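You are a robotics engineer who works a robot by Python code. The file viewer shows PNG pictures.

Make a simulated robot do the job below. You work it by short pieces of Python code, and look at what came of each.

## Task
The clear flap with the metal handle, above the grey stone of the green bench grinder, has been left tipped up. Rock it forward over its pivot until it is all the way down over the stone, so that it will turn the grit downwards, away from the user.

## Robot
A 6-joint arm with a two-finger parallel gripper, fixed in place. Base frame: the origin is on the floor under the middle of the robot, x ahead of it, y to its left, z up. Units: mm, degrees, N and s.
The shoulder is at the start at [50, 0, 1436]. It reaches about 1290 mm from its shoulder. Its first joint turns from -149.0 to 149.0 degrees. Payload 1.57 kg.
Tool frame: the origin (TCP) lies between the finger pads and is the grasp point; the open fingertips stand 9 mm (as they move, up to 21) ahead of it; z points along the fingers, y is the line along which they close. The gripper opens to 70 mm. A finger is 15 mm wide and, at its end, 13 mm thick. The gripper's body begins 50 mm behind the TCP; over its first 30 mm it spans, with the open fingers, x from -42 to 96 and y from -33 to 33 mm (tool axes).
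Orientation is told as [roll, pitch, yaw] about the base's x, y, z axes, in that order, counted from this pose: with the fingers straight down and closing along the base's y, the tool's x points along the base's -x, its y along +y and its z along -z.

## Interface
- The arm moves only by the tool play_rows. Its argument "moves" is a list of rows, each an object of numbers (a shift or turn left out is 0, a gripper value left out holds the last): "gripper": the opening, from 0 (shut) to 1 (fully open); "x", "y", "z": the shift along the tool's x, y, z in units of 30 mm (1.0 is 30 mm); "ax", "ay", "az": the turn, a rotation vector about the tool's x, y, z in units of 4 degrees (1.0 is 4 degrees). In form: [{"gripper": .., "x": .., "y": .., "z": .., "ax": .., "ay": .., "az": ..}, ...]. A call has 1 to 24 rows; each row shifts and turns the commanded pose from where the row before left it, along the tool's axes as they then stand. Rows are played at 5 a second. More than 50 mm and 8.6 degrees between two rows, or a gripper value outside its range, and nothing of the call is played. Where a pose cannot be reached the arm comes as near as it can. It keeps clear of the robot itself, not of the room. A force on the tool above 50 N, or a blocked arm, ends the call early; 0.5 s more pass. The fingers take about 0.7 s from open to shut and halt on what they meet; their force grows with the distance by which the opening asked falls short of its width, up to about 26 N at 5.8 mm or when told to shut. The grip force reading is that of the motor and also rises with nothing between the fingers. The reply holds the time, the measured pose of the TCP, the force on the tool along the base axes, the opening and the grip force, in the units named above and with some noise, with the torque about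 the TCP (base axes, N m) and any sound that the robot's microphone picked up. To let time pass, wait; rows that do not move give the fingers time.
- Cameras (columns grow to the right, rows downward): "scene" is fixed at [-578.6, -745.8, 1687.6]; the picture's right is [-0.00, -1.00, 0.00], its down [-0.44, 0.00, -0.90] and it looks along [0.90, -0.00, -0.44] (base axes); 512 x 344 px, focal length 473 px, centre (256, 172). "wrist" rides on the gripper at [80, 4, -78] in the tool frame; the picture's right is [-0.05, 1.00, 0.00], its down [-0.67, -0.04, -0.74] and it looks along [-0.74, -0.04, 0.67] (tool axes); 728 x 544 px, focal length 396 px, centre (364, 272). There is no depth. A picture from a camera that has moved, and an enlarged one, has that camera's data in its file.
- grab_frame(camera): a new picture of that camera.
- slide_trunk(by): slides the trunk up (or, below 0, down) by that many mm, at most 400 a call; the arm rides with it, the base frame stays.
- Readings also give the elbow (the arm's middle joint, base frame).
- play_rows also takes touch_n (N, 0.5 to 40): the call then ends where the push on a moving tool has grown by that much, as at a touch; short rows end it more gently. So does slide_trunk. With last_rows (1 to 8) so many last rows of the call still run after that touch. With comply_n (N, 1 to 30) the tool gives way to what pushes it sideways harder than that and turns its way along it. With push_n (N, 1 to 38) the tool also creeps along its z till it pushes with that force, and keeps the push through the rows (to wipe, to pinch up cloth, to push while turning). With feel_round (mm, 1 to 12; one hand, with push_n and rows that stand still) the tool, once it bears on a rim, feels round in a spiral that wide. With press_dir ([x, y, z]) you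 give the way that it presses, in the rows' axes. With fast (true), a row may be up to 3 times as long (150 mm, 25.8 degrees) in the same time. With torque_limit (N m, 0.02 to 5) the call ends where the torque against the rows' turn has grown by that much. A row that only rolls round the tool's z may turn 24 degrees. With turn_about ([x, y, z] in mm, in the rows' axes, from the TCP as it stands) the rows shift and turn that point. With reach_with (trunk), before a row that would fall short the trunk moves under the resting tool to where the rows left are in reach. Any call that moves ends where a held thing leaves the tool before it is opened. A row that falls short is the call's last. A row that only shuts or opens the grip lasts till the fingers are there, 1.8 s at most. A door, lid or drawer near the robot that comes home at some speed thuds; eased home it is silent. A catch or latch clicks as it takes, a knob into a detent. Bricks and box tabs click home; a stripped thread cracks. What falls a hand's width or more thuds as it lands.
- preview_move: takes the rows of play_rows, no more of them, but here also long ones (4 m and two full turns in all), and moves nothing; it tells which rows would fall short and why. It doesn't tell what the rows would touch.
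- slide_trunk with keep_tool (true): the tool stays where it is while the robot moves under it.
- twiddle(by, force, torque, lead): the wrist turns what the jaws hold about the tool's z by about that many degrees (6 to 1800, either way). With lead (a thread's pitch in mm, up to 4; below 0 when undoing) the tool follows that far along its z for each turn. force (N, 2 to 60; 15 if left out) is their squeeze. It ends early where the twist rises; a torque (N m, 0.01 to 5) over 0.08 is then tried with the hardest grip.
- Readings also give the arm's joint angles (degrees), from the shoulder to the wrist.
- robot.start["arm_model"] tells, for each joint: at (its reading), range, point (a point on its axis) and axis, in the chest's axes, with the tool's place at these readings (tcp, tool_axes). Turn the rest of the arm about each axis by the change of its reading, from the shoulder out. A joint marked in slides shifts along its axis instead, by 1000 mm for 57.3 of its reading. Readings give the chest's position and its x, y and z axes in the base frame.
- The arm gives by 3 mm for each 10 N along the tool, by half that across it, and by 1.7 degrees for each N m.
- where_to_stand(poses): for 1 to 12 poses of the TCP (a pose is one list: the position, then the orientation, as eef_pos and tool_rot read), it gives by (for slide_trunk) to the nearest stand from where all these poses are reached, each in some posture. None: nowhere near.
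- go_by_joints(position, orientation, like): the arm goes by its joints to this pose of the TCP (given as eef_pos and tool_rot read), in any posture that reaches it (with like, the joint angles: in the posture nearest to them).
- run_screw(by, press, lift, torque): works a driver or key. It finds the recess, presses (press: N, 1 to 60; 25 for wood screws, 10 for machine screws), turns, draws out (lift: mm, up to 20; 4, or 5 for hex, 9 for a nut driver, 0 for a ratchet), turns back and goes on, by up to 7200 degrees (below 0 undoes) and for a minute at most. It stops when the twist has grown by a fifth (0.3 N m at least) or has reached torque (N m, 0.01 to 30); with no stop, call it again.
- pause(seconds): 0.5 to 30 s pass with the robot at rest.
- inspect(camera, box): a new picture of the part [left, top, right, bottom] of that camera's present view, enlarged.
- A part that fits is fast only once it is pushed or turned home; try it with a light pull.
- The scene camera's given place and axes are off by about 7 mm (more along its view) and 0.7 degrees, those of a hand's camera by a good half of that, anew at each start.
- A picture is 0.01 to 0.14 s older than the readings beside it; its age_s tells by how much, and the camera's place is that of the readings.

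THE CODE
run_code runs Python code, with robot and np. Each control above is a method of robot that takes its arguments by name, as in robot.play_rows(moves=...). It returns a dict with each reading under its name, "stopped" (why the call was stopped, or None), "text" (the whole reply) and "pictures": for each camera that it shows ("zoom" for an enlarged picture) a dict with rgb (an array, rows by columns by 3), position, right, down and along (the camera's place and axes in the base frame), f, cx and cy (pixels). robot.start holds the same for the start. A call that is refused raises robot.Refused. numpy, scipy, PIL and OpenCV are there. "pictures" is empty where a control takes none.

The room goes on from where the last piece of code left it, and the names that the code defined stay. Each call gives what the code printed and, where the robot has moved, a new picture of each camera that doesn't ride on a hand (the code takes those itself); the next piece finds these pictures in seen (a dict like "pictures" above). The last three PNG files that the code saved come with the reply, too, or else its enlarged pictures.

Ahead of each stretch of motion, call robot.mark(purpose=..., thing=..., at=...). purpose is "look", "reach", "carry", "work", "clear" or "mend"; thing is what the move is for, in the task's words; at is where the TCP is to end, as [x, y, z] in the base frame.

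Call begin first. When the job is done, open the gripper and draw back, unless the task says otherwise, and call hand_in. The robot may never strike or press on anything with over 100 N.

Request:
begin()

```text
The code runs in /workdir/runs/start0.
time: 0.0
eef_pos: [536.9, -246.6, 1249.3]
tool_rot: [0.0, 0.0, 0.1]
wrist_force: [0.5, -0.3, 0.0]
ft_torque: [-0.01, 0.01, -0.02]
width: 69.5
gripper_force: 0.1
joint angles: [26.9, 0.0, 1.9, 1.9, 0.0, -90.0, -26.9]
elbow: [445.8, -201.9, 1436.6]
trunk travel left (down, up): [-931.0, 39.0]
chest position: [-1.5, -0.2, 1435.3]
chest axes: [[1.0, 0.0, 0.0001], [0.0, 1.0, 0.0], [-0.0001, 0.0, 1.0]]
at 0 s; pictures: scene
```

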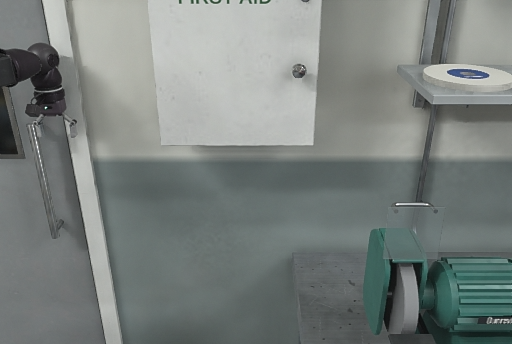

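```python
from PIL import Image
print(robot.start.keys())
print(robot.start['arm_model'])
r=robot.inspect(camera='scene',box=[340,180,512,344])
z=r['pictures']['zoom']; print({k:v for k,v in z.items() if k!='rgb'}, z['rgb'].shape)
Image.fromarray(z['rgb']).save('z.png')
w=robot.grab_frame(camera='wrist')['pictures']['wrist']; print({k:v for k,v in w.items() if k!='rgb'})
Image.fromarray(w['rgb']).save('w.png')
s=robot.grab_frame(camera='scene')['pictures']['scene']; print({k:v for k,v in s.items() if k!='rgb'})
Image.fromarray(s['rgb']).resize((1024,688),Image.LANCZOS).save('s.png')
```

```text
dict_keys(['stopped', 'text', 'time', 'eef_pos', 'tool_rot', 'wrist_force', 'ft_torque', 'width', 'gripper_force', 'joint angles', 'elbow', 'trunk travel left (down, up)', 'chest position', 'chest axes', 'pictures', 'arm_model'])
{'at': [26.89, 0.01, 1.87, 1.87, -0.01, -90.0, -26.89], 'range': [[-147.0, 147.0], [0.0, 0.0], [0.0, 18.0], [0.0, 18.0], [-164.0, 164.0], [-115.0, 115.0], [-172.0, 172.0]], 'point': [[50.1, 0.0, -109.9], [50.1, 0.0, 0.1], [400.3, -177.6, 0.1], [447.2, -201.4, 0.1], [447.2, -201.4, 0.1], [536.4, -246.6, 0.1], [536.3, -246.6, -64.9]], 'axis': [[-0.0001, 0.0, -1.0], [0.0, 0.0, 0.0], [0.8919, -0.4523, -0.0001], [0.8919, -0.4523, -0.0001], [0.8919, -0.4523, -0.0001], [-0.4523, -0.8919, 0.0001], [-0.0002, -0.0001, -1.0]], 'slides': [False, False, True, True, False, False, False], 'tcp': [536.3, -246.6, -186.0], 'tool_axes': [[-1.0, 0.0001, 0.0002], [0.0, 1.0, -0.0001], [-0.0002, -0.0001, -1.0]]}
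{'position': array([-578.6, -745.8, 1687.6]), 'right': array([-0.0017, -1.    ,  0.    ]), 'down': array([-4.381e-01,  7.000e-04, -8.989e-01]), 'along': array([ 0.8989, -0.0015, -0.4381]), 'f': 991.2, 'cx': -25.0, 'cy': -16.8, 'age_s': 0.111} (344, 512, 3)
{'position': array([ 456.2, -242. , 1327.1]), 'right': array([5.280e-02, 9.986e-01, 6.000e-04]), 'down': array([ 0.6665, -0.0357,  0.7446]), 'along': array([ 0.7437, -0.0388, -0.6674]), 'f': 395.9, 'cx': 364.0, 'cy': 272.0, 'age_s': 0.05}
{'position': array([-578.6, -745.8, 1687.6]), 'right': array([-0.0017, -1.    ,  0.    ]), 'down': array([-4.381e-01,  7.000e-04, -8.989e-01]), 'along': array([ 0.8989, -0.0015, -0.4381]), 'f': 472.6, 'cx': 256.0, 'cy': 172.0, 'age_s': 0.111}
at 0 s; pictures: z.png, w.png, s.png
```

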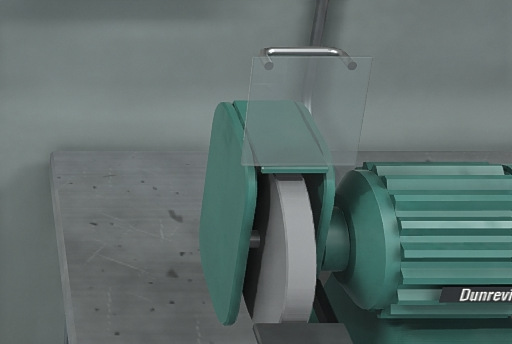

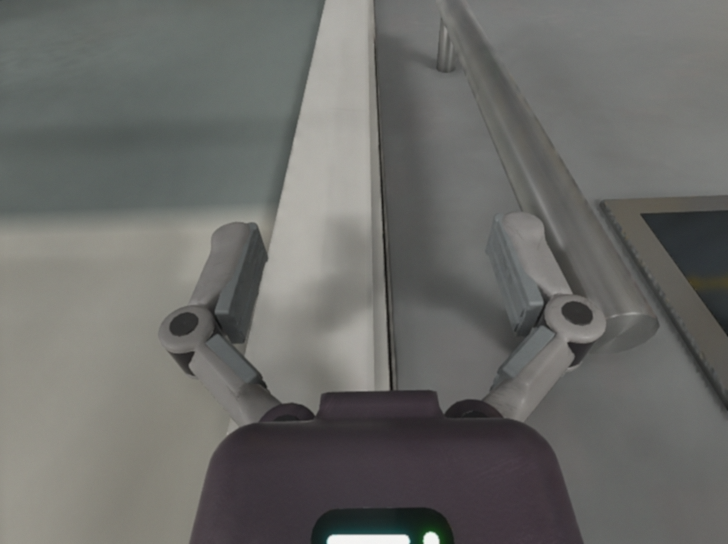

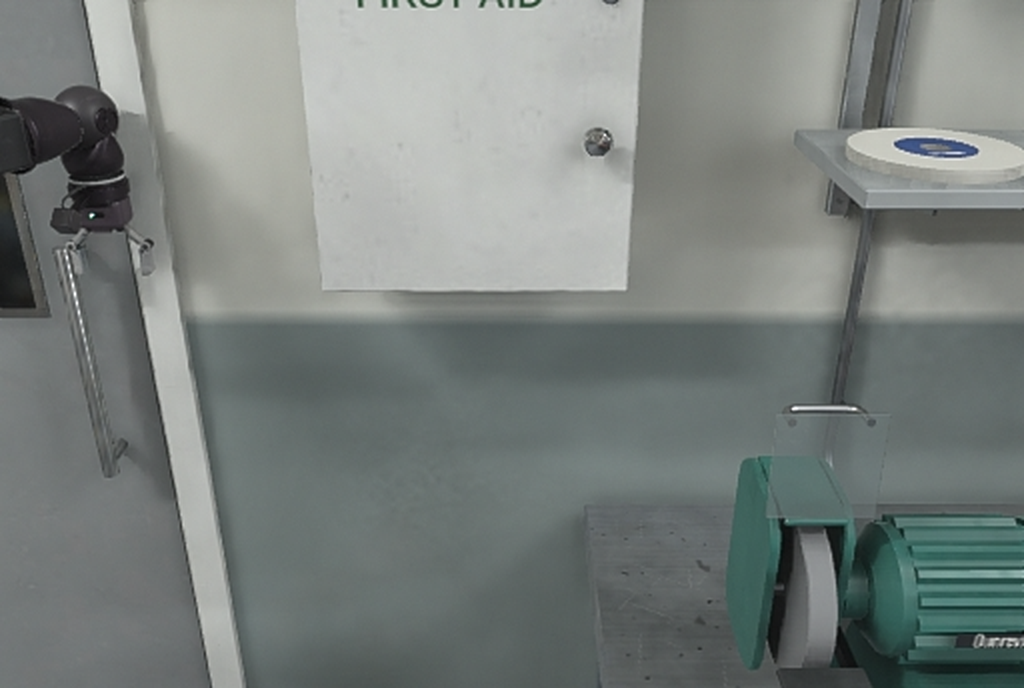

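```python
def zoom(cam,box,name,sc=2):
    z=robot.inspect(camera=cam,box=box)['pictures']['zoom']
    im=Image.fromarray(z['rgb']); im.resize((im.width*sc,im.height*sc),Image.LANCZOS).save(name)
    print(name,z['rgb'].shape,z['f'],z['cx'],z['cy'])
    return z
z1=zoom('scene',[370,192,460,252],'z1.png')
z2=zoom('scene',[360,225,450,285],'z2.png')
z3=zoom('scene',[350,270,460,344],'z3.png')
```

```text
z1.png (344, 512, 3) 2688.4 -648.5 -112.4
z2.png (344, 512, 3) 2688.4 -591.6 -300.2
z3.png (344, 512, 3) 2196.8 -436.6 -455.6
at 0 s; pictures: z1.png, z2.png, z3.png
```

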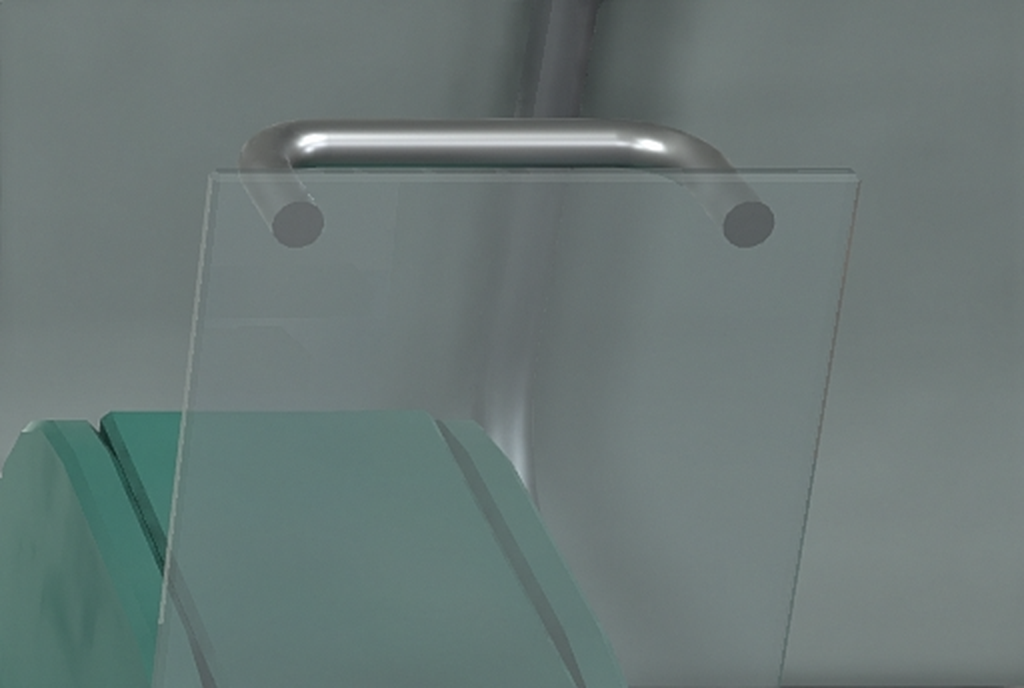

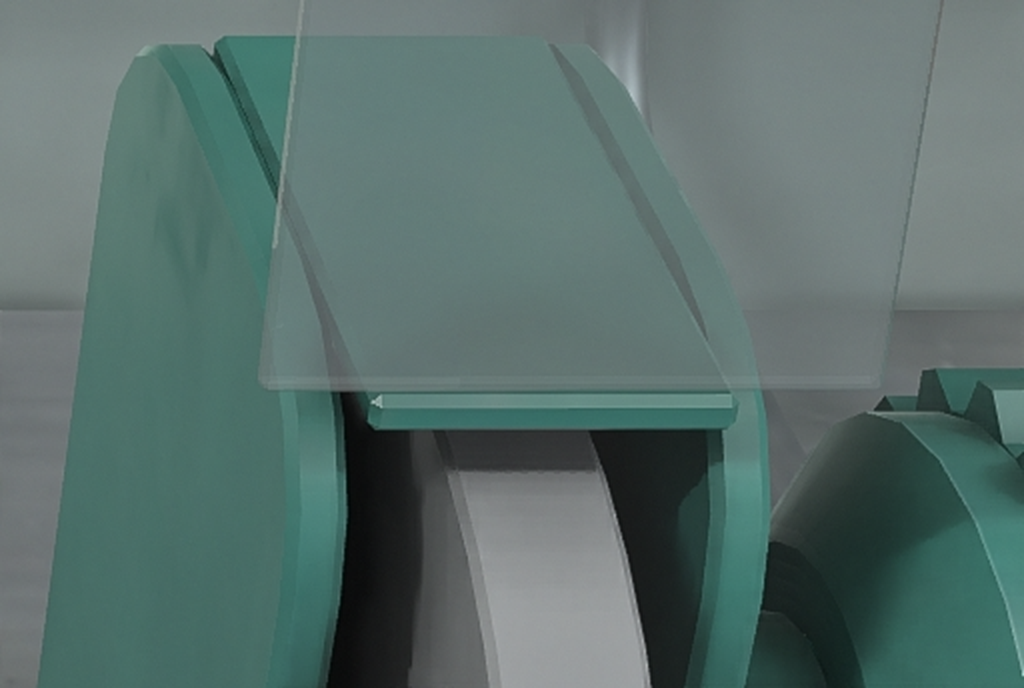

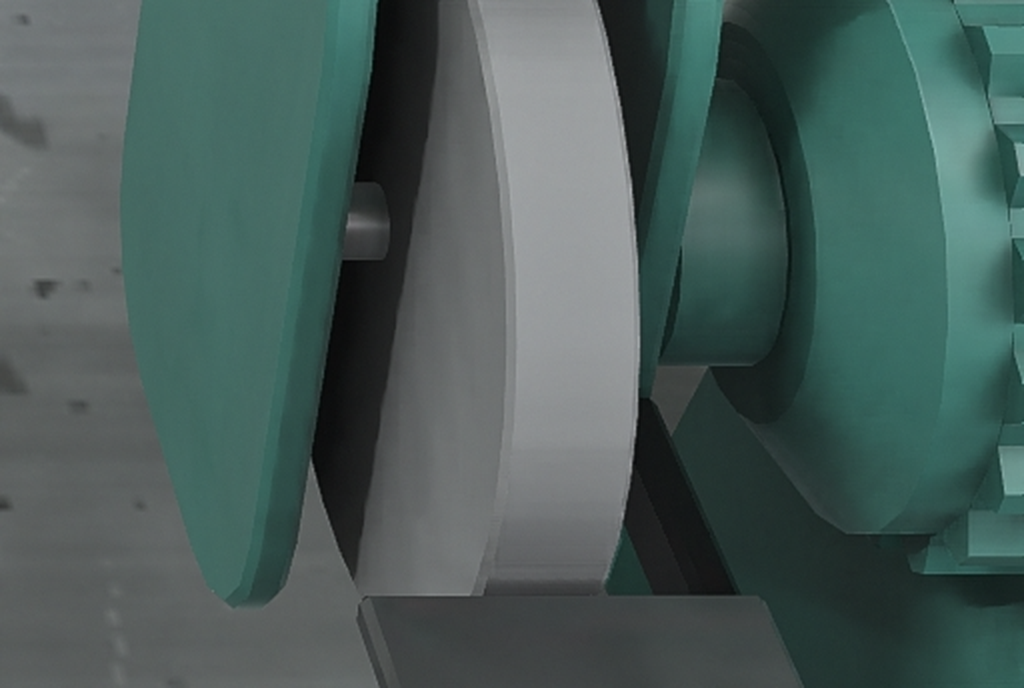

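```python
def ray(p,u,v):
    d=np.array(p['along'])+np.array(p['right'])*(u-p['cx'])/p['f']+np.array(p['down'])*(v-p['cy'])/p['f']
    return np.array(p['position'],float),d/np.linalg.norm(d)
def tri(*rs):
    A=np.zeros((3,3));b=np.zeros(3)
    for o,d in rs:
        M=np.eye(3)-np.outer(d,d);A+=M;b+=M@o
    X=np.linalg.solve(A,b)
    return X,[np.linalg.norm(np.cross(X-o,d)) for o,d in rs]
def hit(r,ax,val):
    o,d=r;return o+d*(val-o[ax])/d[ax]
def proj(p,X):
    q=np.array(X)-p['position'];zz=q@p['along']
    return np.array([p['cx']+p['f']*(q@p['right'])/zz,p['cy']+p['f']*(q@p['down'])/zz])
np.set_printoptions(precision=1,suppress=True)
print('dado',tri(ray(s,94,159),ray(w,270,208)))
print('handle top',tri(ray(s,31,124),ray(w,628,330)))
print('handle low post',tri(ray(s,61,223),ray(w,446,68)))
print('window corner',tri(ray(s,25,158),ray(w,601,200)))
for wx in (680,720,760):
    print('wall',wx,'bench back left',hit(ray(s,293,253),0,wx),'shelf back left',hit(ray(s,398,66),0,wx))
for x in (350,400,450,500,550):
    print(x,[hit(ray(z2,u/2,v/2),0,x) for u,v in [(262,388),(880,388)]],[hit(ray(z1,u/2,v/2),0,x) for u,v in [(212,180),(860,180)]])
```

```text
dado (array([ 596.7, -303.8, 1152.6]), [np.float64(2.4360600486355994), np.float64(2.4360600486357846)])
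handle top (array([ 530.7, -188.7, 1279.9]), [np.float64(0.46905206187582316), np.float64(0.46905206187567683)])
handle low post (array([ 606.3, -174.1,  943.7]), [np.float64(0.10059184051034832), np.float64(0.10059184051025262)])
window corner (array([ 593.3, -121.7, 1158.9]), [np.float64(1.5226582111825178), np.float64(1.5226582111825533)])
wall 680 bench back left [ 680.  -867.5  782.8] shelf back left [  680.  -1127.3  1389. ]
wall 720 bench back left [ 720.  -871.4  754. ] shelf back left [  720.  -1139.5  1379.5]
wall 760 bench back left [ 760.  -875.3  725.2] shelf back left [  760.  -1151.6  1370. ]
350 [array([  350. , -1052.5,  1002.6]), array([  350. , -1183.1,  1002.4])] [array([  350. , -1048.5,  1144.9]), array([  350. , -1177.9,  1144.8])]
400 [array([  400. , -1069. ,   965.7]), array([  400. , -1206.7,   965.5])] [array([  400. , -1064.8,  1115.7]), array([  400. , -1201.2,  1115.6])]
450 [array([  450. , -1085.5,   928.8]), array([  450. , -1230.2,   928.7])] [array([  450. , -1081.1,  1086.5]), array([  450. , -1224.4,  1086.3])]
500 [array([  500. , -1102.1,   892. ]), array([  500. , -1253.8,   891.8])] [array([  500. , -1097.4,  1057.3]), array([  500. , -1247.7,  1057.1])]
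550 [array([  550. , -1118.6,   855.1]), array([  550. , -1277.3,   854.9])] [array([  550. , -1113.7,  1028. ]), array([  550. , -1271. ,  1027.9])]
at 0 s; pictures: none, as the robot has not moved
```

```python
from scipy.spatial.transform import Rotation as Rot, Slerp
R0=np.diag([-1.,1,-1])
def Rof(rpy): return Rot.from_euler('xyz',rpy,degrees=True).as_matrix()@R0
def rpy(R): return Rot.from_matrix(R@R0.T).as_euler('xyz',degrees=True)
def rows_from(p,R,poses,grip=None):
    rows=[]
    for i,(q,Q) in enumerate(poses):
        d=R.T@(np.array(q)-p)/30; a=Rot.from_matrix(R.T@Q).as_rotvec(degrees=True)/4
        r=dict(x=d[0],y=d[1],z=d[2],ax=a[0],ay=a[1],az=a[2]); r={k:float(v) for k,v in r.items()}
        if grip is not None: r['gripper']=float(grip[i] if hasattr(grip,'__len__') else grip)
        rows.append(r); p=np.array(q,float);R=Q
    return rows
def Rtool(lean,phi=0):
    # closing along base x, leaning toward -y by lean, then turned about base y with the flap by phi
    return (Rot.from_euler('y',-phi,degrees=True)*Rot.from_euler('x',-lean,degrees=True)*Rot.from_euler('z',-90,degrees=True)).as_matrix()@R0
print(Rtool(30).round(2).tolist(),Rtool(30,45).round(2).tolist())
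sb=hit(ray(s,398,66),0,610);print('shelf',sb,hit(ray(s,434,96),2,sb[2]))
print('bench',hit(ray(s,293,253),0,605))
for x in (410,460,510): print('cab',hit(ray(s,161,145),0,x),hit(ray(s,313,145),0,x))
p0=np.array(robot.start['eef_pos']);Rs=Rof(robot.start['tool_rot'])
for tgt in ([280,-800,1260],[280,-800,1200],[280,-800,1100],[280,-800,950],[380,-1125,1150]):
    print(tgt,robot.preview_move(moves=rows_from(p0,Rs,[(np.array([350,-450,1249]),Rof([0,0,-45])),(np.array(tgt),Rtool(25))]))['text'])
print(robot.where_to_stand(poses=[[380,-1125,1150,*rpy(Rtool(30))],[220,-1125,1000,*rpy(Rtool(30,30))]])['text'])
```

```text
[[-0.0, 1.0, 0.0], [0.87, 0.0, -0.5], [-0.5, -0.0, -0.87]] [[0.35, 0.71, 0.61], [0.87, -0.0, -0.5], [-0.35, 0.71, -0.61]]
shelf [  610.  -1106.1  1405.6] [  352.1 -1109.2  1405.6]
bench [ 605.  -860.3  836.7]
cab [ 410.  -532.4 1273.9] [ 410.  -876.5 1273.7]
cab [ 460.  -521.6 1253. ] [ 460.  -883.1 1252.8]
cab [ 510.  -510.9 1232.1] [ 510.  -889.8 1231.8]
[280, -800, 1260] would fall short: row 2 (row 2: the arm can't take that pose from this posture; short by 78.0 mm and 11.0 degrees; no clear posture reaches the last pose from here; it does with the tool turned by [21.0, 19.0, -9.0] degrees about the base axes; with reach_with the robot looks for a place from which the rows are in reach)
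[280, -800, 1200] would fall short: row 2 (row 2: the arm can't take that pose from this posture; short by 360.0 mm and 51.0 degrees; no clear posture reaches the last pose from here; with reach_with the robot looks for a place from which the rows are in reach)
[280, -800, 1100] would fall short: row 2 (row 2: the arm can't take that pose from this posture; short by 387.0 mm and 51.0 degrees; no clear posture reaches the last pose from here; with reach_with the robot looks for a place from which the rows are in reach)
[280, -800, 950] would fall short: row 2 (row 2: the arm can't take that pose from this posture; short by 466.0 mm and 51.0 degrees; no clear posture reaches the last pose from here; with reach_with the robot looks for a place from which the rows are in reach)
[380, -1125, 1150] would fall short: row 2 (row 2: the arm can't take that pose from this posture; short by 682.0 mm and 52.0 degrees; no clear posture reaches the last pose from here; with reach_with the robot looks for a place from which the rows are in reach)
by: None
at 0 s; pictures: scene
```

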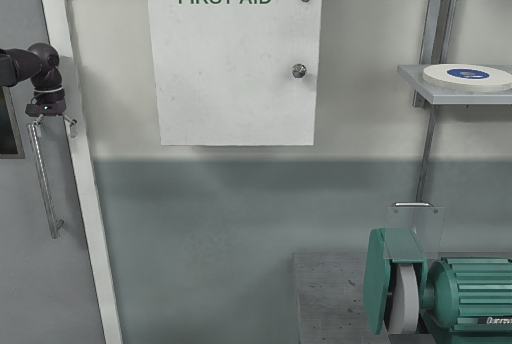

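```python
for dz in (-10,-20,-30,-40,-50,-60,-80,-100,20,35):
    print(dz,robot.preview_move(moves=rows_from(p0,Rs,[(p0+[0,0,dz],Rs)]))['text'])
print(robot.preview_move(moves=rows_from(p0,Rs,[(p0+[0,0,-10*i],Rs) for i in range(1,15)]))['text'])
for P in ([380,-1125,1150,*rpy(Rtool(30))],[220,-1125,1000,*rpy(Rtool(30,30))],[280,-800,1260,*rpy(Rtool(25))],[280,-800,1268,*rpy(Rtool(25))]):
    print(np.array(P),robot.where_to_stand(poses=[[float(v) for v in P]])['text'])
```

```text
-10 would fall short: row 1 (row 1: the arm can't take that pose from this posture; short by 10.0 mm and 0.0 degrees; no clear posture reaches the last pose from here; with reach_with the robot looks for a place from which the rows are in reach)
-20 would fall short: row 1 (row 1: the arm can't take that pose from this posture; short by 20.0 mm and 0.0 degrees; no clear posture reaches the last pose from here; with reach_with the robot looks for a place from which the rows are in reach)
-30 would fall short: row 1 (row 1: the arm can't take that pose from this posture; short by 30.0 mm and 0.0 degrees; no clear posture reaches the last pose from here; with reach_with the robot looks for a place from which the rows are in reach)
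-40 would fall short: row 1 (row 1: the arm can't take that pose from this posture; short by 39.0 mm and 0.0 degrees; no clear posture reaches the last pose from here; with reach_with the robot looks for a place from which the rows are in reach)
-50 would fall short: row 1 (row 1: the arm can't take that pose from this posture; short by 49.0 mm and 0.0 degrees; the last pose is in reach with the trunk moved by -50.0 mm; with reach_with the robot looks for a place from which the rows are in reach)
-60 would fall short: row 1 (row 1: the arm can't take that pose from this posture; short by 60.0 mm and 0.0 degrees; no clear posture reaches the last pose from here; with reach_with the robot looks for a place from which the rows are in reach)
-80 would fall short: row 1 (row 1: the arm can't take that pose from this posture; short by 79.0 mm and 0.0 degrees; no clear posture reaches the last pose from here; with reach_with the robot looks for a place from which the rows are in reach)
-100 would fall short: row 1 (row 1: the arm can't take that pose from this posture; short by 99.0 mm and 0.0 degrees; the last pose is in reach with the trunk moved by -100.0 mm; with reach_with the robot looks for a place from which the rows are in reach)
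20 would fall short: row 1 (row 1: the arm can't take that pose from this posture; short by 20.0 mm and 0.0 degrees; no clear posture reaches the last pose from here; with reach_with the robot looks for a place from which the rows are in reach)
35 would fall short: row 1 (row 1: the arm can't take that pose from this posture; short by 35.0 mm and 0.0 degrees; no clear posture reaches the last pose from here; with reach_with the robot looks for a place from which the rows are in reach)
would fall short: row 1, 2, 3, 4, 5, 6, 7, 8, 9, 10, 11, 12, 13, 14 (row 1: the arm can't take that pose from this posture; short by 10.0 mm and 0.0 degrees; no clear posture reaches the last pose from here; with reach_with the robot looks for a place from which the rows are in reach)
[  380. -1125.  1150.    -0.   -30.   -90.] by: None
[  220.  -1125.   1000.     33.7   -25.7  -106.1] by: None
[ 280. -800. 1260.   -0.  -25.  -90.] by: None
[ 280. -800. 1268.   -0.  -25.  -90.] by: 0.0
at 0 s; pictures: scene
```

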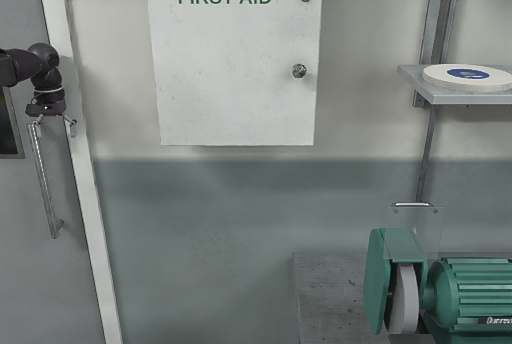

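```python
L=186.0
def arm_frame(W):
    a=np.array([W[0]-50.1,W[1],0.]);ext=np.linalg.norm(a);a/=ext
    return a,ext
def fkR(q1,q4,q5,q6):
    M=Rot.from_euler('z',-q1,degrees=True)*Rot.from_euler('x',q4,degrees=True)*Rot.from_euler('y',-(q5+90),degrees=True)*Rot.from_euler('z',-q6,degrees=True)
    return M.as_matrix()@R0
def fk(q1,ext,q4,q5,q6,zw):
    R=fkR(q1,q4,q5,q6);W=np.array([50.1+ext*np.cos(np.radians(q1)),-ext*np.sin(np.radians(q1)),zw])
    return W+L*R[:,2],R
def wrap(a): return (a+180)%360-180
def ik(p,R):
    W=p-L*R[:,2];a,ext=arm_frame(W);q1=-np.degrees(np.arctan2(a[1],a[0]))
    t=Rot.from_euler('z',q1,degrees=True).apply(R[:,2])
    q5=-np.degrees(np.arccos(t[0]));q4=np.degrees(np.arctan2(t[1],-t[2]))
    D=fkR(q1,q4,q5,0).T@R;q6=np.degrees(np.arctan2(D[1,0],D[0,0]))
    return np.array([q1,ext,q4,q5,q6,W[2]])
print(ik(p0,Rs),fk(*ik(p0,Rs)))
Y=np.array([0,1.,0])
def axes(phi):
    f=np.radians(phi);return np.array([-np.sin(f),0,np.cos(f)]),np.array([np.cos(f),0,np.sin(f)])
def grasp_R(phi,al,psi,side):
    r,n=axes(phi);al=np.radians(al);psi=np.radians(psi)
    tz=-np.cos(al)*Y-np.sin(al)*(np.cos(psi)*r+np.sin(psi)*n)
    ty=side*(-np.sin(psi)*r+np.cos(psi)*n)
    return np.column_stack([np.cross(ty,tz),ty,tz])
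H=np.array([350,-1078,1002.])
for side in (1,-1):
    print('corner side',side)
    for phi in range(-5,116,15):
        r,n=axes(phi);p=H+130*r+28*n
        b=np.degrees(np.arcsin((130*np.tan(np.radians(phi/2))-28)/L))
        R=grasp_R(phi,b,90,side);print(phi,round(b),ik(p,R),R[:,0])
```

```text
[  26.9  545.7    0.   -90.   -27.  1435.3] (array([ 536.9, -246.6, 1249.3]), array([[-1., -0.,  0.],
       [-0.,  1.,  0.],
       [ 0.,  0., -1.]]))
corner side 1
-5 -10 [  71.2  945.8  -83.9   -8.5  -11.  1132. ] [-1.  -0.2  0.1]
10 -5 [  72.1  938.2  -94.   -12.9   13.9 1132. ] [-1.  -0.1 -0.2]
25 0 [  73.1  932.3  -89.6  -17.1   24.7 1132. ] [-0.9  0.  -0.4]
40 6 [  74.2  928.   -79.1  -20.7   29.7 1132. ] [-0.8  0.1 -0.6]
55 12 [  75.5  925.9  -64.3  -23.8   30.6 1132. ] [-0.6  0.2 -0.8]
70 20 [  77.   926.8  -45.6  -27.1   27.7 1132. ] [-0.3  0.3 -0.9]
85 29 [  78.8  933.5  -23.4  -32.1   21.3 1132. ] [-0.1  0.5 -0.9]
100 43 [  81.3  953.1    0.5  -42.2   12.9 1132. ] [ 0.1  0.7 -0.7]
115 71 [  84.6 1022.5   23.2  -69.     5.2 1132. ] [ 0.1  0.9 -0.3]
corner side -1
-5 -10 [  71.2  945.8  -83.9   -8.5  169.  1132. ] [ 1.   0.2 -0.1]
10 -5 [  72.1  938.2  -94.   -12.9 -166.1 1132. ] [1.  0.1 0.2]
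25 0 [  73.1  932.3  -89.6  -17.1 -155.3 1132. ] [ 0.9 -0.   0.4]
40 6 [  74.2  928.   -79.1  -20.7 -150.3 1132. ] [ 0.8 -0.1  0.6]
55 12 [  75.5  925.9  -64.3  -23.8 -149.4 1132. ] [ 0.6 -0.2  0.8]
70 20 [  77.   926.8  -45.6  -27.1 -152.3 1132. ] [ 0.3 -0.3  0.9]
85 29 [  78.8  933.5  -23.4  -32.1 -158.7 1132. ] [ 0.1 -0.5  0.9]
100 43 [  81.3  953.1    0.5  -42.2 -167.1 1132. ] [-0.1 -0.7  0.7]
115 71 [  84.6 1022.5   23.2  -69.  -174.8 1132. ] [-0.1 -0.9  0.3]
at 0 s; pictures: none, as the robot has not moved
```

```python
Rw=Rof(robot.start['tool_rot'])
camT=dict(pos=Rw.T@(w['position']-p0),right=Rw.T@w['right'],down=Rw.T@w['down'],along=Rw.T@w['along'])
def cam_at(p,R): return dict(position=p+R@camT['pos'],right=R@camT['right'],down=R@camT['down'],along=R@camT['along'],f=395.9,cx=364,cy=272)
pts=[(380,-1075,1135),(350,-1050,1000),(280,-1050,900),(350,-1180,1145)]
W1=np.array([325,-720,1435.3])
for yaw,tilt in ((15,15),(20,15),(25,15),(20,20),(25,20)):
    R=(Rot.from_euler('x',tilt,degrees=True)*Rot.from_euler('z',-yaw,degrees=True)).as_matrix()@grasp_R(0,0,90,1)
    p=W1+L*R[:,2]
    print(yaw,tilt,p,ik(p,R))
    for dz in (0,-300):
        c=cam_at(p+[0,0,dz],R);print('   ',[proj(c,X).round() for X in pts])
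R1=(Rot.from_euler('x',20,degrees=True)*Rot.from_euler('z',-25,degrees=True)).as_matrix()@grasp_R(0,0,90,1)
p1=W1+L*R1[:,2]
qa=ik(p0,Rs);qb=ik(p1,R1)
N=24
def ease(t,a=0.15):
    t=np.clip(t,0,1);v=1/(1-a)
    return v*t*t/(2*a) if t<a else (1-v*(1-t)**2/(2*a) if t>1-a else v*(t-a/2))
poses=[]
for i in range(1,N+1):
    t=ease(i/N);q=qa+(qb-qa)*t
    q[0]=qa[0]+(qb[0]-qa[0])*(1-(1-t)**1.3)
    q[1]=qa[1]+(qb[1]-qa[1])*t**2.2-120*t*(1-t)
    q[2:4]=qa[2:4]+(qb[2:4]-qa[2:4])*t**1.4
    poses.append(fk(*q));print(poses[-1][0],poses[-1][0]-L*poses[-1][1][:,2],cam_at(*poses[-1])['position'])
rows=rows_from(p0,Rs,poses)
print(max(np.linalg.norm([r['x'],r['y'],r['z']])*30 for r in rows),max(np.linalg.norm([r['ax'],r['ay'],r['az']])*4 for r in rows))
print(robot.preview_move(moves=rows)['text'])
```

```text
15 15 [ 276.9 -893.5 1388.8] [  69.1  770.7  -66.5  -38.8  -22.7 1435.3]
    [array([589., 210.]), array([751., 167.]), array([887.,  69.]), array([520., 148.])]
    [array([256., 267.]), array([432., 219.]), array([571., 105.]), array([237., 186.])]
20 15 [ 261.4 -888.8 1390.1] [  69.1  770.7  -69.3  -43.5  -20.6 1435.3]
    [array([583., 248.]), array([735., 208.]), array([854., 118.]), array([515., 189.])]
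    [array([262., 302.]), array([431., 257.]), array([559., 152.]), array([244., 225.])]
25 15 [ 246.4 -882.8 1391.7] [  69.1  770.7  -71.6  -48.2  -18.9 1435.3]
    [array([578., 285.]), array([723., 247.]), array([829., 163.]), array([511., 227.])]
    [array([266., 337.]), array([431., 293.]), array([550., 195.]), array([250., 261.])]
20 20 [ 261.4 -884.2 1375.5] [  69.1  770.7  -63.1  -45.3  -26.7 1435.3]
    [array([537., 243.]), array([672., 200.]), array([770., 116.]), array([472., 188.])]
    [array([222., 310.]), array([391., 257.]), array([509., 151.]), array([202., 231.])]
25 20 [ 246.4 -878.4 1377.6] [  69.1  770.7  -66.1  -49.8  -24.7 1435.3]
    [array([533., 279.]), array([662., 239.]), array([750., 160.]), array([469., 226.])]
    [array([227., 344.]), array([392., 293.]), array([503., 194.]), array([210., 267.])]
[ 534.6 -249.6 1249.3] [ 534.6 -249.4 1435.3] [ 453.9 -244.4 1327.1]
[ 527.7 -259.3 1249.3] [ 527.6 -257.7 1435.3] [ 447.1 -251.9 1327. ]
[ 516.3 -276.3 1249.4] [ 516.2 -271.3 1435.3] [ 436.  -264.7 1326.8]
[ 500.8 -300.5 1249.6] [ 501.1 -289.4 1435.3] [ 421.1 -282.8 1326.6]
[ 484.5 -326.8 1250.2] [ 485.8 -308.1 1435.3] [ 406.  -302.4 1326.5]
[ 468.2 -353.9 1251.3] [ 471.3 -326.7 1435.3] [ 391.2 -322.6 1326.6]
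[ 451.8 -381.7 1253. ] [ 457.4 -345.3 1435.3] [ 376.7 -343.4 1327. ]
[ 435.3 -410.1 1255.3] [ 444.3 -364.2 1435.3] [ 362.6 -364.9 1327.8]
[ 418.7 -439.1 1258.3] [ 431.9 -383.4 1435.3] [ 348.7 -387.3 1329. ]
[ 402.  -468.8 1262.2] [ 420.1 -403.1 1435.3] [ 334.9 -410.5 1330.7]
[ 385.2 -499.  1267. ] [ 408.8 -423.5 1435.3] [ 321.3 -434.7 1333.1]
[ 368.4 -529.9 1272.7] [ 398.1 -444.7 1435.3] [ 307.8 -459.9 1336. ]
[ 351.7 -561.4 1279.3] [ 387.9 -466.7 1435.3] [ 294.5 -486.1 1339.7]
[ 335.2 -593.4 1286.9] [ 378.1 -489.8 1435.3] [ 281.3 -513.3 1344.1]
[ 319.1 -626.  1295.5] [ 368.8 -513.9 1435.3] [ 268.4 -541.7 1349.3]
[ 303.6 -659.2 1304.9] [ 359.8 -539.1 1435.3] [ 255.8 -571.1 1355.3]
[ 288.9 -693.1 1315.2] [ 351.3 -565.5 1435.3] [ 243.7 -601.7 1362.1]
[ 275.4 -727.5 1326.2] [ 343.3 -593.  1435.3] [ 232.4 -633.4 1369.6]
[ 263.4 -762.6 1337.9] [ 336.1 -621.8 1435.3] [ 222.2 -666.2 1378. ]
[ 253.5 -798.3 1350. ] [ 329.8 -651.7 1435.3] [ 213.5 -700.3 1387. ]
[ 247.  -832.8 1361.9] [ 325.5 -681.  1435.3] [ 207.4 -733.6 1396.2]
[ 244.9 -858.2 1370.6] [ 323.9 -702.8 1435.3] [ 205.2 -758.5 1403.2]
[ 245.5 -873.4 1375.9] [ 324.3 -715.8 1435.3] [ 205.4 -773.5 1407.5]
[ 246.4 -878.4 1377.6] [ 325.  -720.  1435.3] [ 206.1 -778.5 1409. ]
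39.002210805093256 4.554388275344032
every row is in reach
at 0 s; pictures: scene
```

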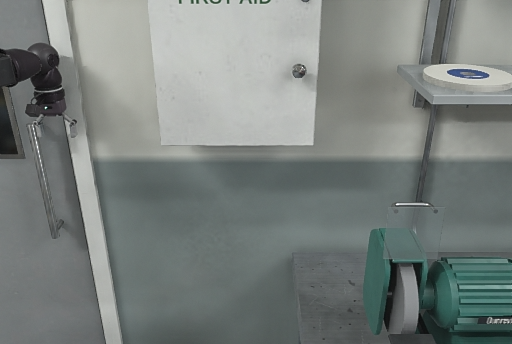

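```python
W1=np.array([315,-720,1435.3])
R1=(Rot.from_euler('x',20,degrees=True)*Rot.from_euler('z',-15,degrees=True)).as_matrix()@grasp_R(0,0,90,1)
p1=W1+L*R1[:,2];qb=ik(p1,R1)
poses=[]
for i in range(1,N+1):
    t=ease(i/N);q=qa+(qb-qa)*t
    q[0]=qa[0]+(qb[0]-qa[0])*(1-(1-t)**1.35)
    q[1]=qa[1]+(qb[1]-qa[1])*t**2.2-170*t*(1-t)
    q[2:4]=qa[2:4]+(qb[2:4]-qa[2:4])*t**1.4
    poses.append(fk(*q))
rows=rows_from(p0,Rs,poses)
pv=robot.preview_move(moves=rows)['text'];print(pv)
def state(r): return np.array(r['eef_pos']),Rof(r['tool_rot'])
if 'every row' in pv:
    robot.mark(purpose='reach',thing='metal handle of the clear flap',at=[float(v) for v in p1])
    r=robot.play_rows(moves=rows);print(r['text']);print(p1,rpy(R1),qb)
    w1=robot.grab_frame(camera='wrist')['pictures']['wrist'];Image.fromarray(w1['rgb']).save('w1.png')
```

```text
every row is in reach
time: 5.2
eef_pos: [264.2, -887.2, 1374.8]
tool_rot: [-70.6, 5.2, -14.4]
wrist_force: [0.0, 0.7, -0.3]
ft_torque: [0.03, -0.01, -0.02]
width: 69.5
gripper_force: 0.0
joint angles: [69.9, 0.0, 8.2, 8.2, -59.4, -40.5, -29.7]
elbow: [279.8, -625.3, 1434.5]
joints allow a turn about the tool's z of: [200.0, -140.0]
trunk travel left (down, up): [-931.0, 39.0]
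chest position: [-1.6, -0.3, 1435.3]
chest axes: [[1.0, 0.0, 0.0001], [0.0, 1.0, 0.0], [-0.0001, 0.0, 1.0]]
[ 266.9 -888.8 1373.9] [-70.6   5.1 -14.1] [  69.8  767.2  -59.3  -40.3  -29.7 1435.3]
at 5 s; pictures: scene, w1.png
```

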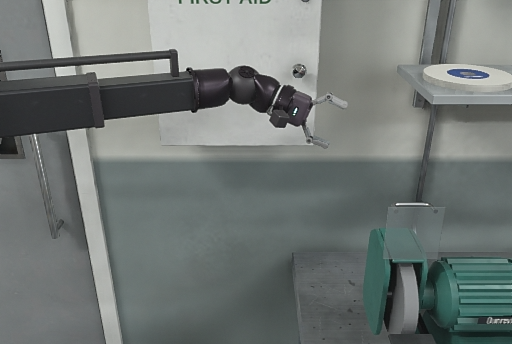

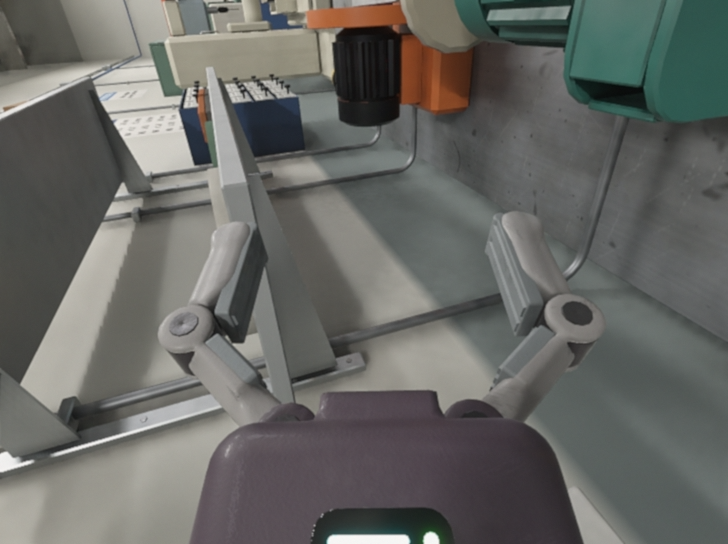

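```python
zw1=zoom('wrist',[528,0,728,150],'zw1.png',1)
print(tri(ray(w1,643,86),ray(z2,222/2,37/2)),tri(ray(w1,580,79),ray(z2,550/2,40/2)))
```

```text
zw1.png (544, 728, 3) 1435.8 -592.1 986.5
(array([  253.6, -1001.6,  1149.5]), [np.float64(3.5760900032028022), np.float64(3.576090003202695)]) (array([  256.4, -1061.8,  1144.7]), [np.float64(5.899541291677944), np.float64(5.899541291677884)])
at 5 s; pictures: zw1.png
```

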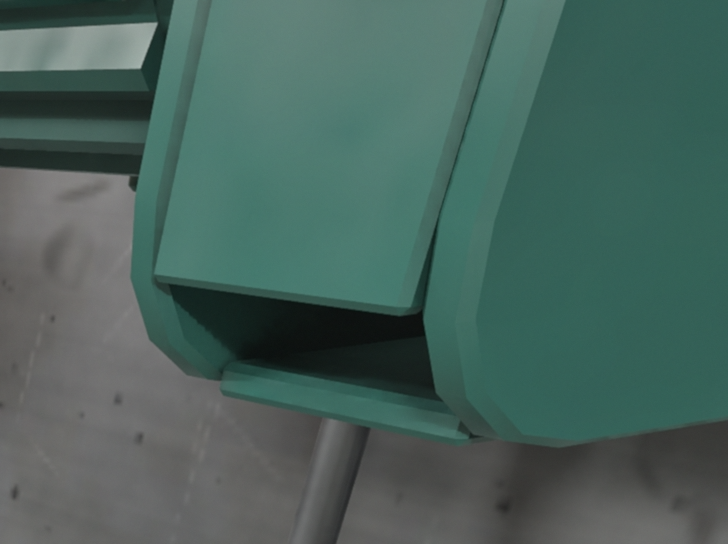

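```python
for x in (245,255,265):
    a=hit(ray(z2,226/2,37/2),0,x);b=hit(ray(z2,548/2,38/2),0,x)
    print('back',a,b,'front',hit(ray(z2,383/2,395/2),2,a[2]),hit(ray(z2,733/2,395/2),2,a[2]))
for x in (125,135,145,155):
    bl,br=[hit(ray(z2,u/2,v/2),0,x) for u,v in [(264,389),(880,388)]]
    tl=hit(ray(z1,212/2,181/2),1,bl[1]);tr=hit(ray(z1,860/2,181/2),1,br[1])
    print(x,bl,br,tl,tr,'posts',[hit(ray(z1,u/2,v/2),0,tl[0]+2) for u,v in [(298,224),(749,224)]])
    pl=hit(ray(z1,298/2,224/2),0,tl[0]+2)
    print('   bar',hit(ray(z1,480/2,142/2),2,pl[2]-1))
```

```text
back [  245.  -1002.2  1157.7] [  245.  -1060.5  1157.4] front [  137.8 -1002.3  1157.7] [  137.7 -1059.4  1157.7]
back [  255.  -1005.3  1151.3] [  255.  -1064.3  1151. ] front [  146.5 -1005.5  1151.3] [  146.4 -1063.2  1151.3]
back [  265.  -1008.4  1144.8] [  265.  -1068.1  1144.5] front [  155.2 -1008.6  1144.8] [  155.1 -1067.   1144.8]
125 [ 125.  -978.5 1168.4] [  125.  -1077.2  1168.5] [ 135.4 -978.5 1270.2] [  133.4 -1077.2  1271.2] posts [array([ 137.4, -993.4, 1261.3]), array([  137.4, -1063.2,  1261.2])]
   bar [  164.4 -1029.8  1260.3]
135 [ 135.  -981.9 1161. ] [  135.  -1081.9  1161.1] [ 145.5 -981.9 1264.2] [  143.5 -1081.9  1265.3] posts [array([ 147.5, -996.9, 1255.3]), array([  147.5, -1067.7,  1255.2])]
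   bar [  174.9 -1033.8  1254.3]
145 [ 145.  -985.2 1153.6] [  145.  -1086.6  1153.7] [ 155.7 -985.2 1258.3] [  153.7 -1086.6  1259.4] posts [array([  157.7, -1000.5,  1249.2]), array([  157.7, -1072.2,  1249.2])]
   bar [  185.4 -1037.8  1248.2]
155 [ 155.  -988.5 1146.2] [  155.  -1091.3  1146.3] [ 165.8 -988.5 1252.4] [  163.8 -1091.3  1253.5] posts [array([  167.8, -1004. ,  1243.2]), array([  167.8, -1076.7,  1243.1])]
   bar [  195.9 -1041.8  1242.2]
at 5 s; pictures: none, as the robot has not moved
```

```python
p,R=state(r);print(ik(p,R))
Rg=grasp_R(-5,36,71,1)
p2=np.array([188,-904,1435.3+L*Rg[2,2]]);print(p2,ik(p2,Rg))
def jpath(pa,Ra,pb,Rb,N):
    a=ik(pa,Ra);b=ik(pb,Rb);return [fk(*(a+(b-a)*ease(i/N,0.25))) for i in range(1,N+1)]
rows=rows_from(p1,R1,jpath(p1,R1,p2,Rg,6))
pv=robot.preview_move(moves=rows)['text'];print(pv)
if 'every row' in pv:
    robot.mark(purpose='reach',thing='metal handle of the clear flap',at=[float(v) for v in p2])
    r=robot.play_rows(moves=rows);print(r['text']);print(p2,rpy(Rg))
    w2=robot.grab_frame(camera='wrist')['pictures']['wrist'];Image.fromarray(w2['rgb']).save('w2.png')
    r2=r;zw2=zoom('wrist',[508,60,728,225],'zw2.png',1)
```

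```text
[  69.9  765.3  -59.4  -40.5  -29.7 1436.3]
[ 188.  -904.  1408.9] [  72.1  792.   -79.8  -53.6    5.3 1435.3]
every row is in reach
time: 6.9
eef_pos: [186.8, -901.5, 1409.6]
tool_rot: [-81.5, -11.3, -36.9]
wrist_force: [-0.3, -0.6, 0.5]
ft_torque: [-0.04, -0.01, 0.0]
width: 69.5
gripper_force: 0.1
joint angles: [72.1, 0.0, 8.9, 8.9, -79.6, -53.6, 5.2]
elbow: [264.8, -657.9, 1436.4]
joints allow a turn about the tool's z of: [160.0, -170.0]
trunk travel left (down, up): [-931.0, 39.0]
chest position: [-1.6, -0.3, 1435.3]
chest axes: [[1.0, 0.0, 0.0001], [0.0, 1.0, 0.0], [-0.0001, 0.0, 1.0]]
[ 188.  -904.  1408.9] [-81.7 -11.3 -36.8]
zw2.png (544, 728, 3) 1305.3 -472.1 699.0
at 7 s; pictures: scene, w2.png, zw2.png
```

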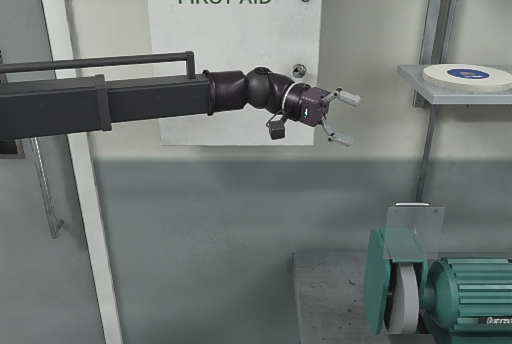

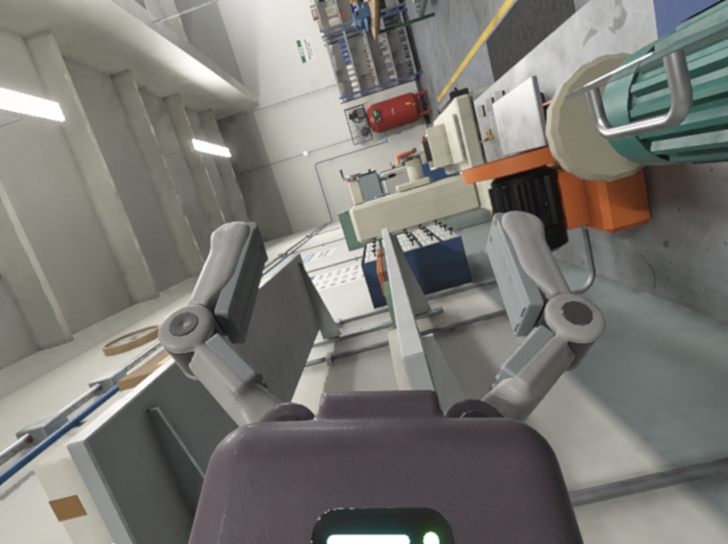

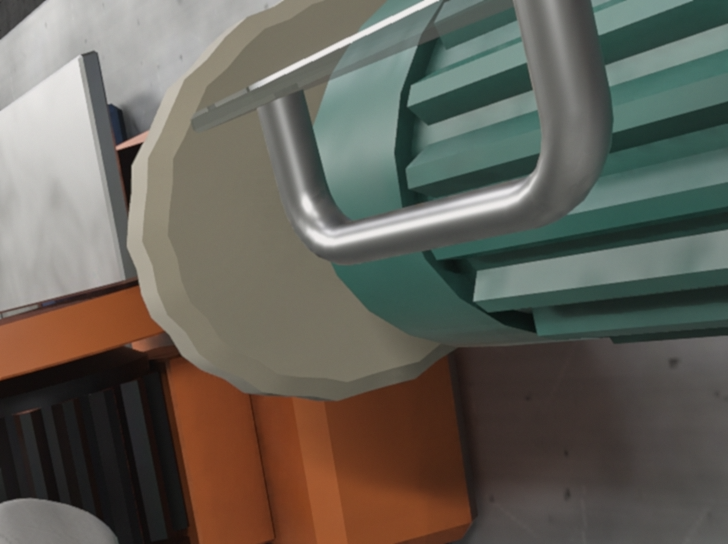

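```python
zw2=zoom('wrist',[558,20,728,147],'zw2.png',1)
print('far post',tri(ray(w2,593,90),ray(z1,749/2,224/2)))
print('near post',tri(ray(w2,673,54),ray(z1,298/2,224/2)))
print('far top corner',tri(ray(w2,566,96),ray(z1,860/2,181/2)))
```

```text
zw2.png (544, 728, 3) 1695.4 -830.8 1079.2
far post (array([  150.3, -1068.2,  1251.6]), [np.float64(1.9260027057854938), np.float64(1.9260027057856872)])
near post (array([ 150.4, -997.2, 1252.2]), [np.float64(1.4940441520258494), np.float64(1.4940441520259153)])
far top corner (array([  147.7, -1083.3,  1261.1]), [np.float64(1.7416540294947458), np.float64(1.7416540294949368)])
at 7 s; pictures: zw2.png
```

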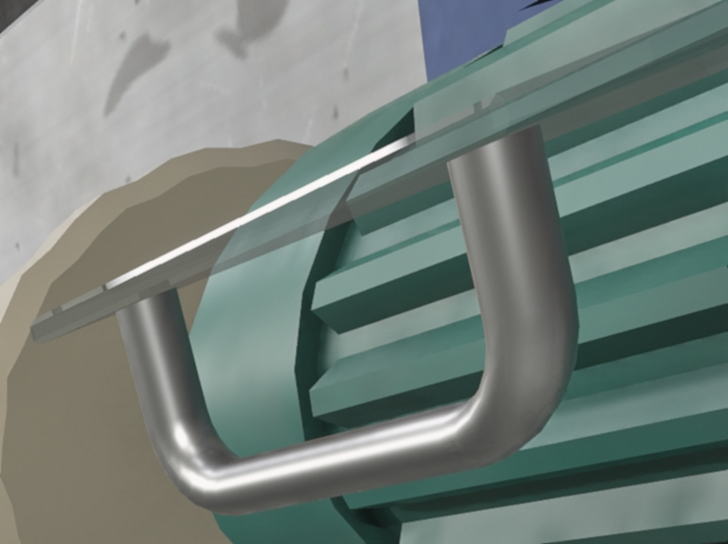

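```python
robot.mark(purpose='reach',thing='metal handle of the clear flap',at=[187,-902,1250])
r=robot.slide_trunk(by=-160);print(r['text']);r3=r
g=robot.grab_frame(camera='wrist');w3=g['pictures']['wrist'];Image.fromarray(w3['rgb']).save('w3.png')
print([proj(w3,X) for X in [(150,-997,1252),(177,-1033,1250),(138,-982,1158)]])
zw3=zoom('wrist',[340,0,620,209],'zw3.png',1)
```

```text
time: 9.2
eef_pos: [186.9, -902.9, 1248.8]
tool_rot: [-81.5, -11.3, -36.9]
wrist_force: [0.3, 0.4, 0.9]
ft_torque: [-0.01, 0.03, -0.03]
width: 69.5
gripper_force: 0.1
joint angles: [72.1, 0.0, 8.9, 8.9, -79.7, -53.6, 5.3]
elbow: [262.4, -658.2, 1275.1]
trunk travel left (down, up): [-771.0, 199.0]
chest position: [-0.9, -0.2, 1276.2]
chest axes: [[1.0, 0.0, 0.0001], [0.0, 1.0, 0.0], [-0.0001, 0.0, 1.0]]
[array([345., 156.]), array([366. , 204.3]), array([539.8,  61.7])]
zw3.png (544, 728, 3) 1029.4 62.4 707.2
at 9 s; pictures: scene, w3.png, zw3.png
```

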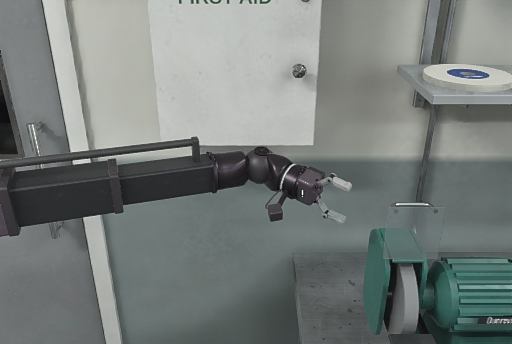

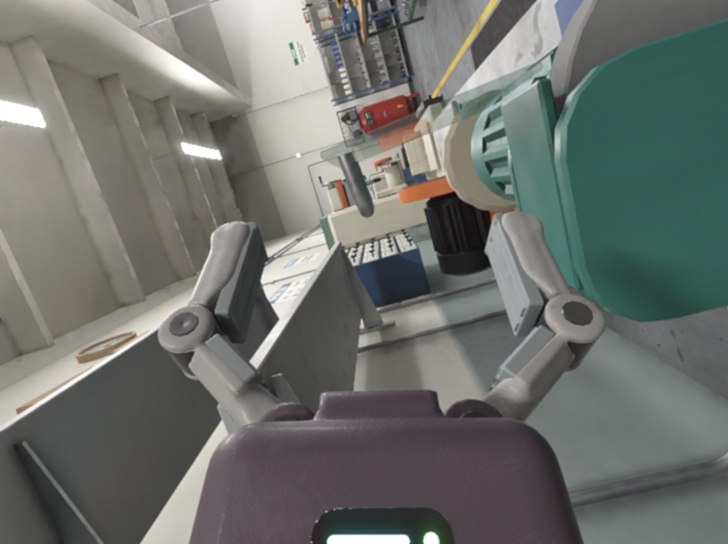

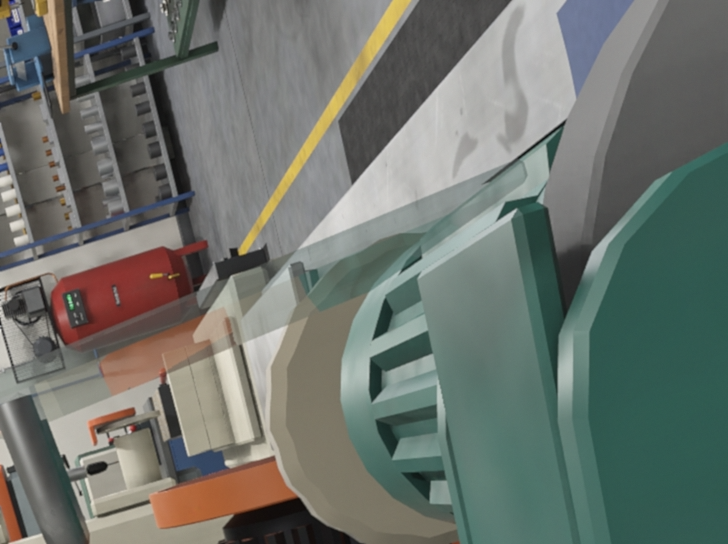

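```python
za=zoom('wrist',[300,130,422,221],'za.png',1)
zb=zoom('wrist',[460,30,582,121],'zb.png',1)
import cv2
def rect(pic,y,x0=40,x1=280,z0=1060,z1_=1290,sc=4):
    xs=np.arange(x0,x1,1/sc);zs=np.arange(z1_,z0,-1/sc);X,Z=np.meshgrid(xs,zs)
    Q=np.stack([X,np.full_like(X,y),Z],-1)-pic['position'];d=Q@pic['along']
    u=pic['cx']+pic['f']*(Q@pic['right'])/d-.5;v=pic['cy']+pic['f']*(Q@pic['down'])/d-.5
    u[d<=0]=-9
    im=cv2.remap(pic['rgb'],u.astype('f4'),v.astype('f4'),cv2.INTER_CUBIC)
    for x in range(x0,x1,20):
        cv2.putText(im,str(x),((x-x0)*sc,12),0,.4,(255,255,0))
        for z in range(z1_//20*20,z0,-20): cv2.drawMarker(im,((x-x0)*sc,(z1_-z)*sc),(255,255,0),0,5)
    for z in range(z1_//20*20,z0,-20): cv2.putText(im,str(z),(0,(z1_-z)*sc),0,.4,(255,255,0))
    return Image.fromarray(im)
rect(w3,-983).save('rect.png')
```

```text
za.png (544, 728, 3) 2362.5 381.9 847.8
zb.png (544, 728, 3) 2362.5 -572.9 1444.6
at 9 s; pictures: za.png, zb.png, rect.png
```

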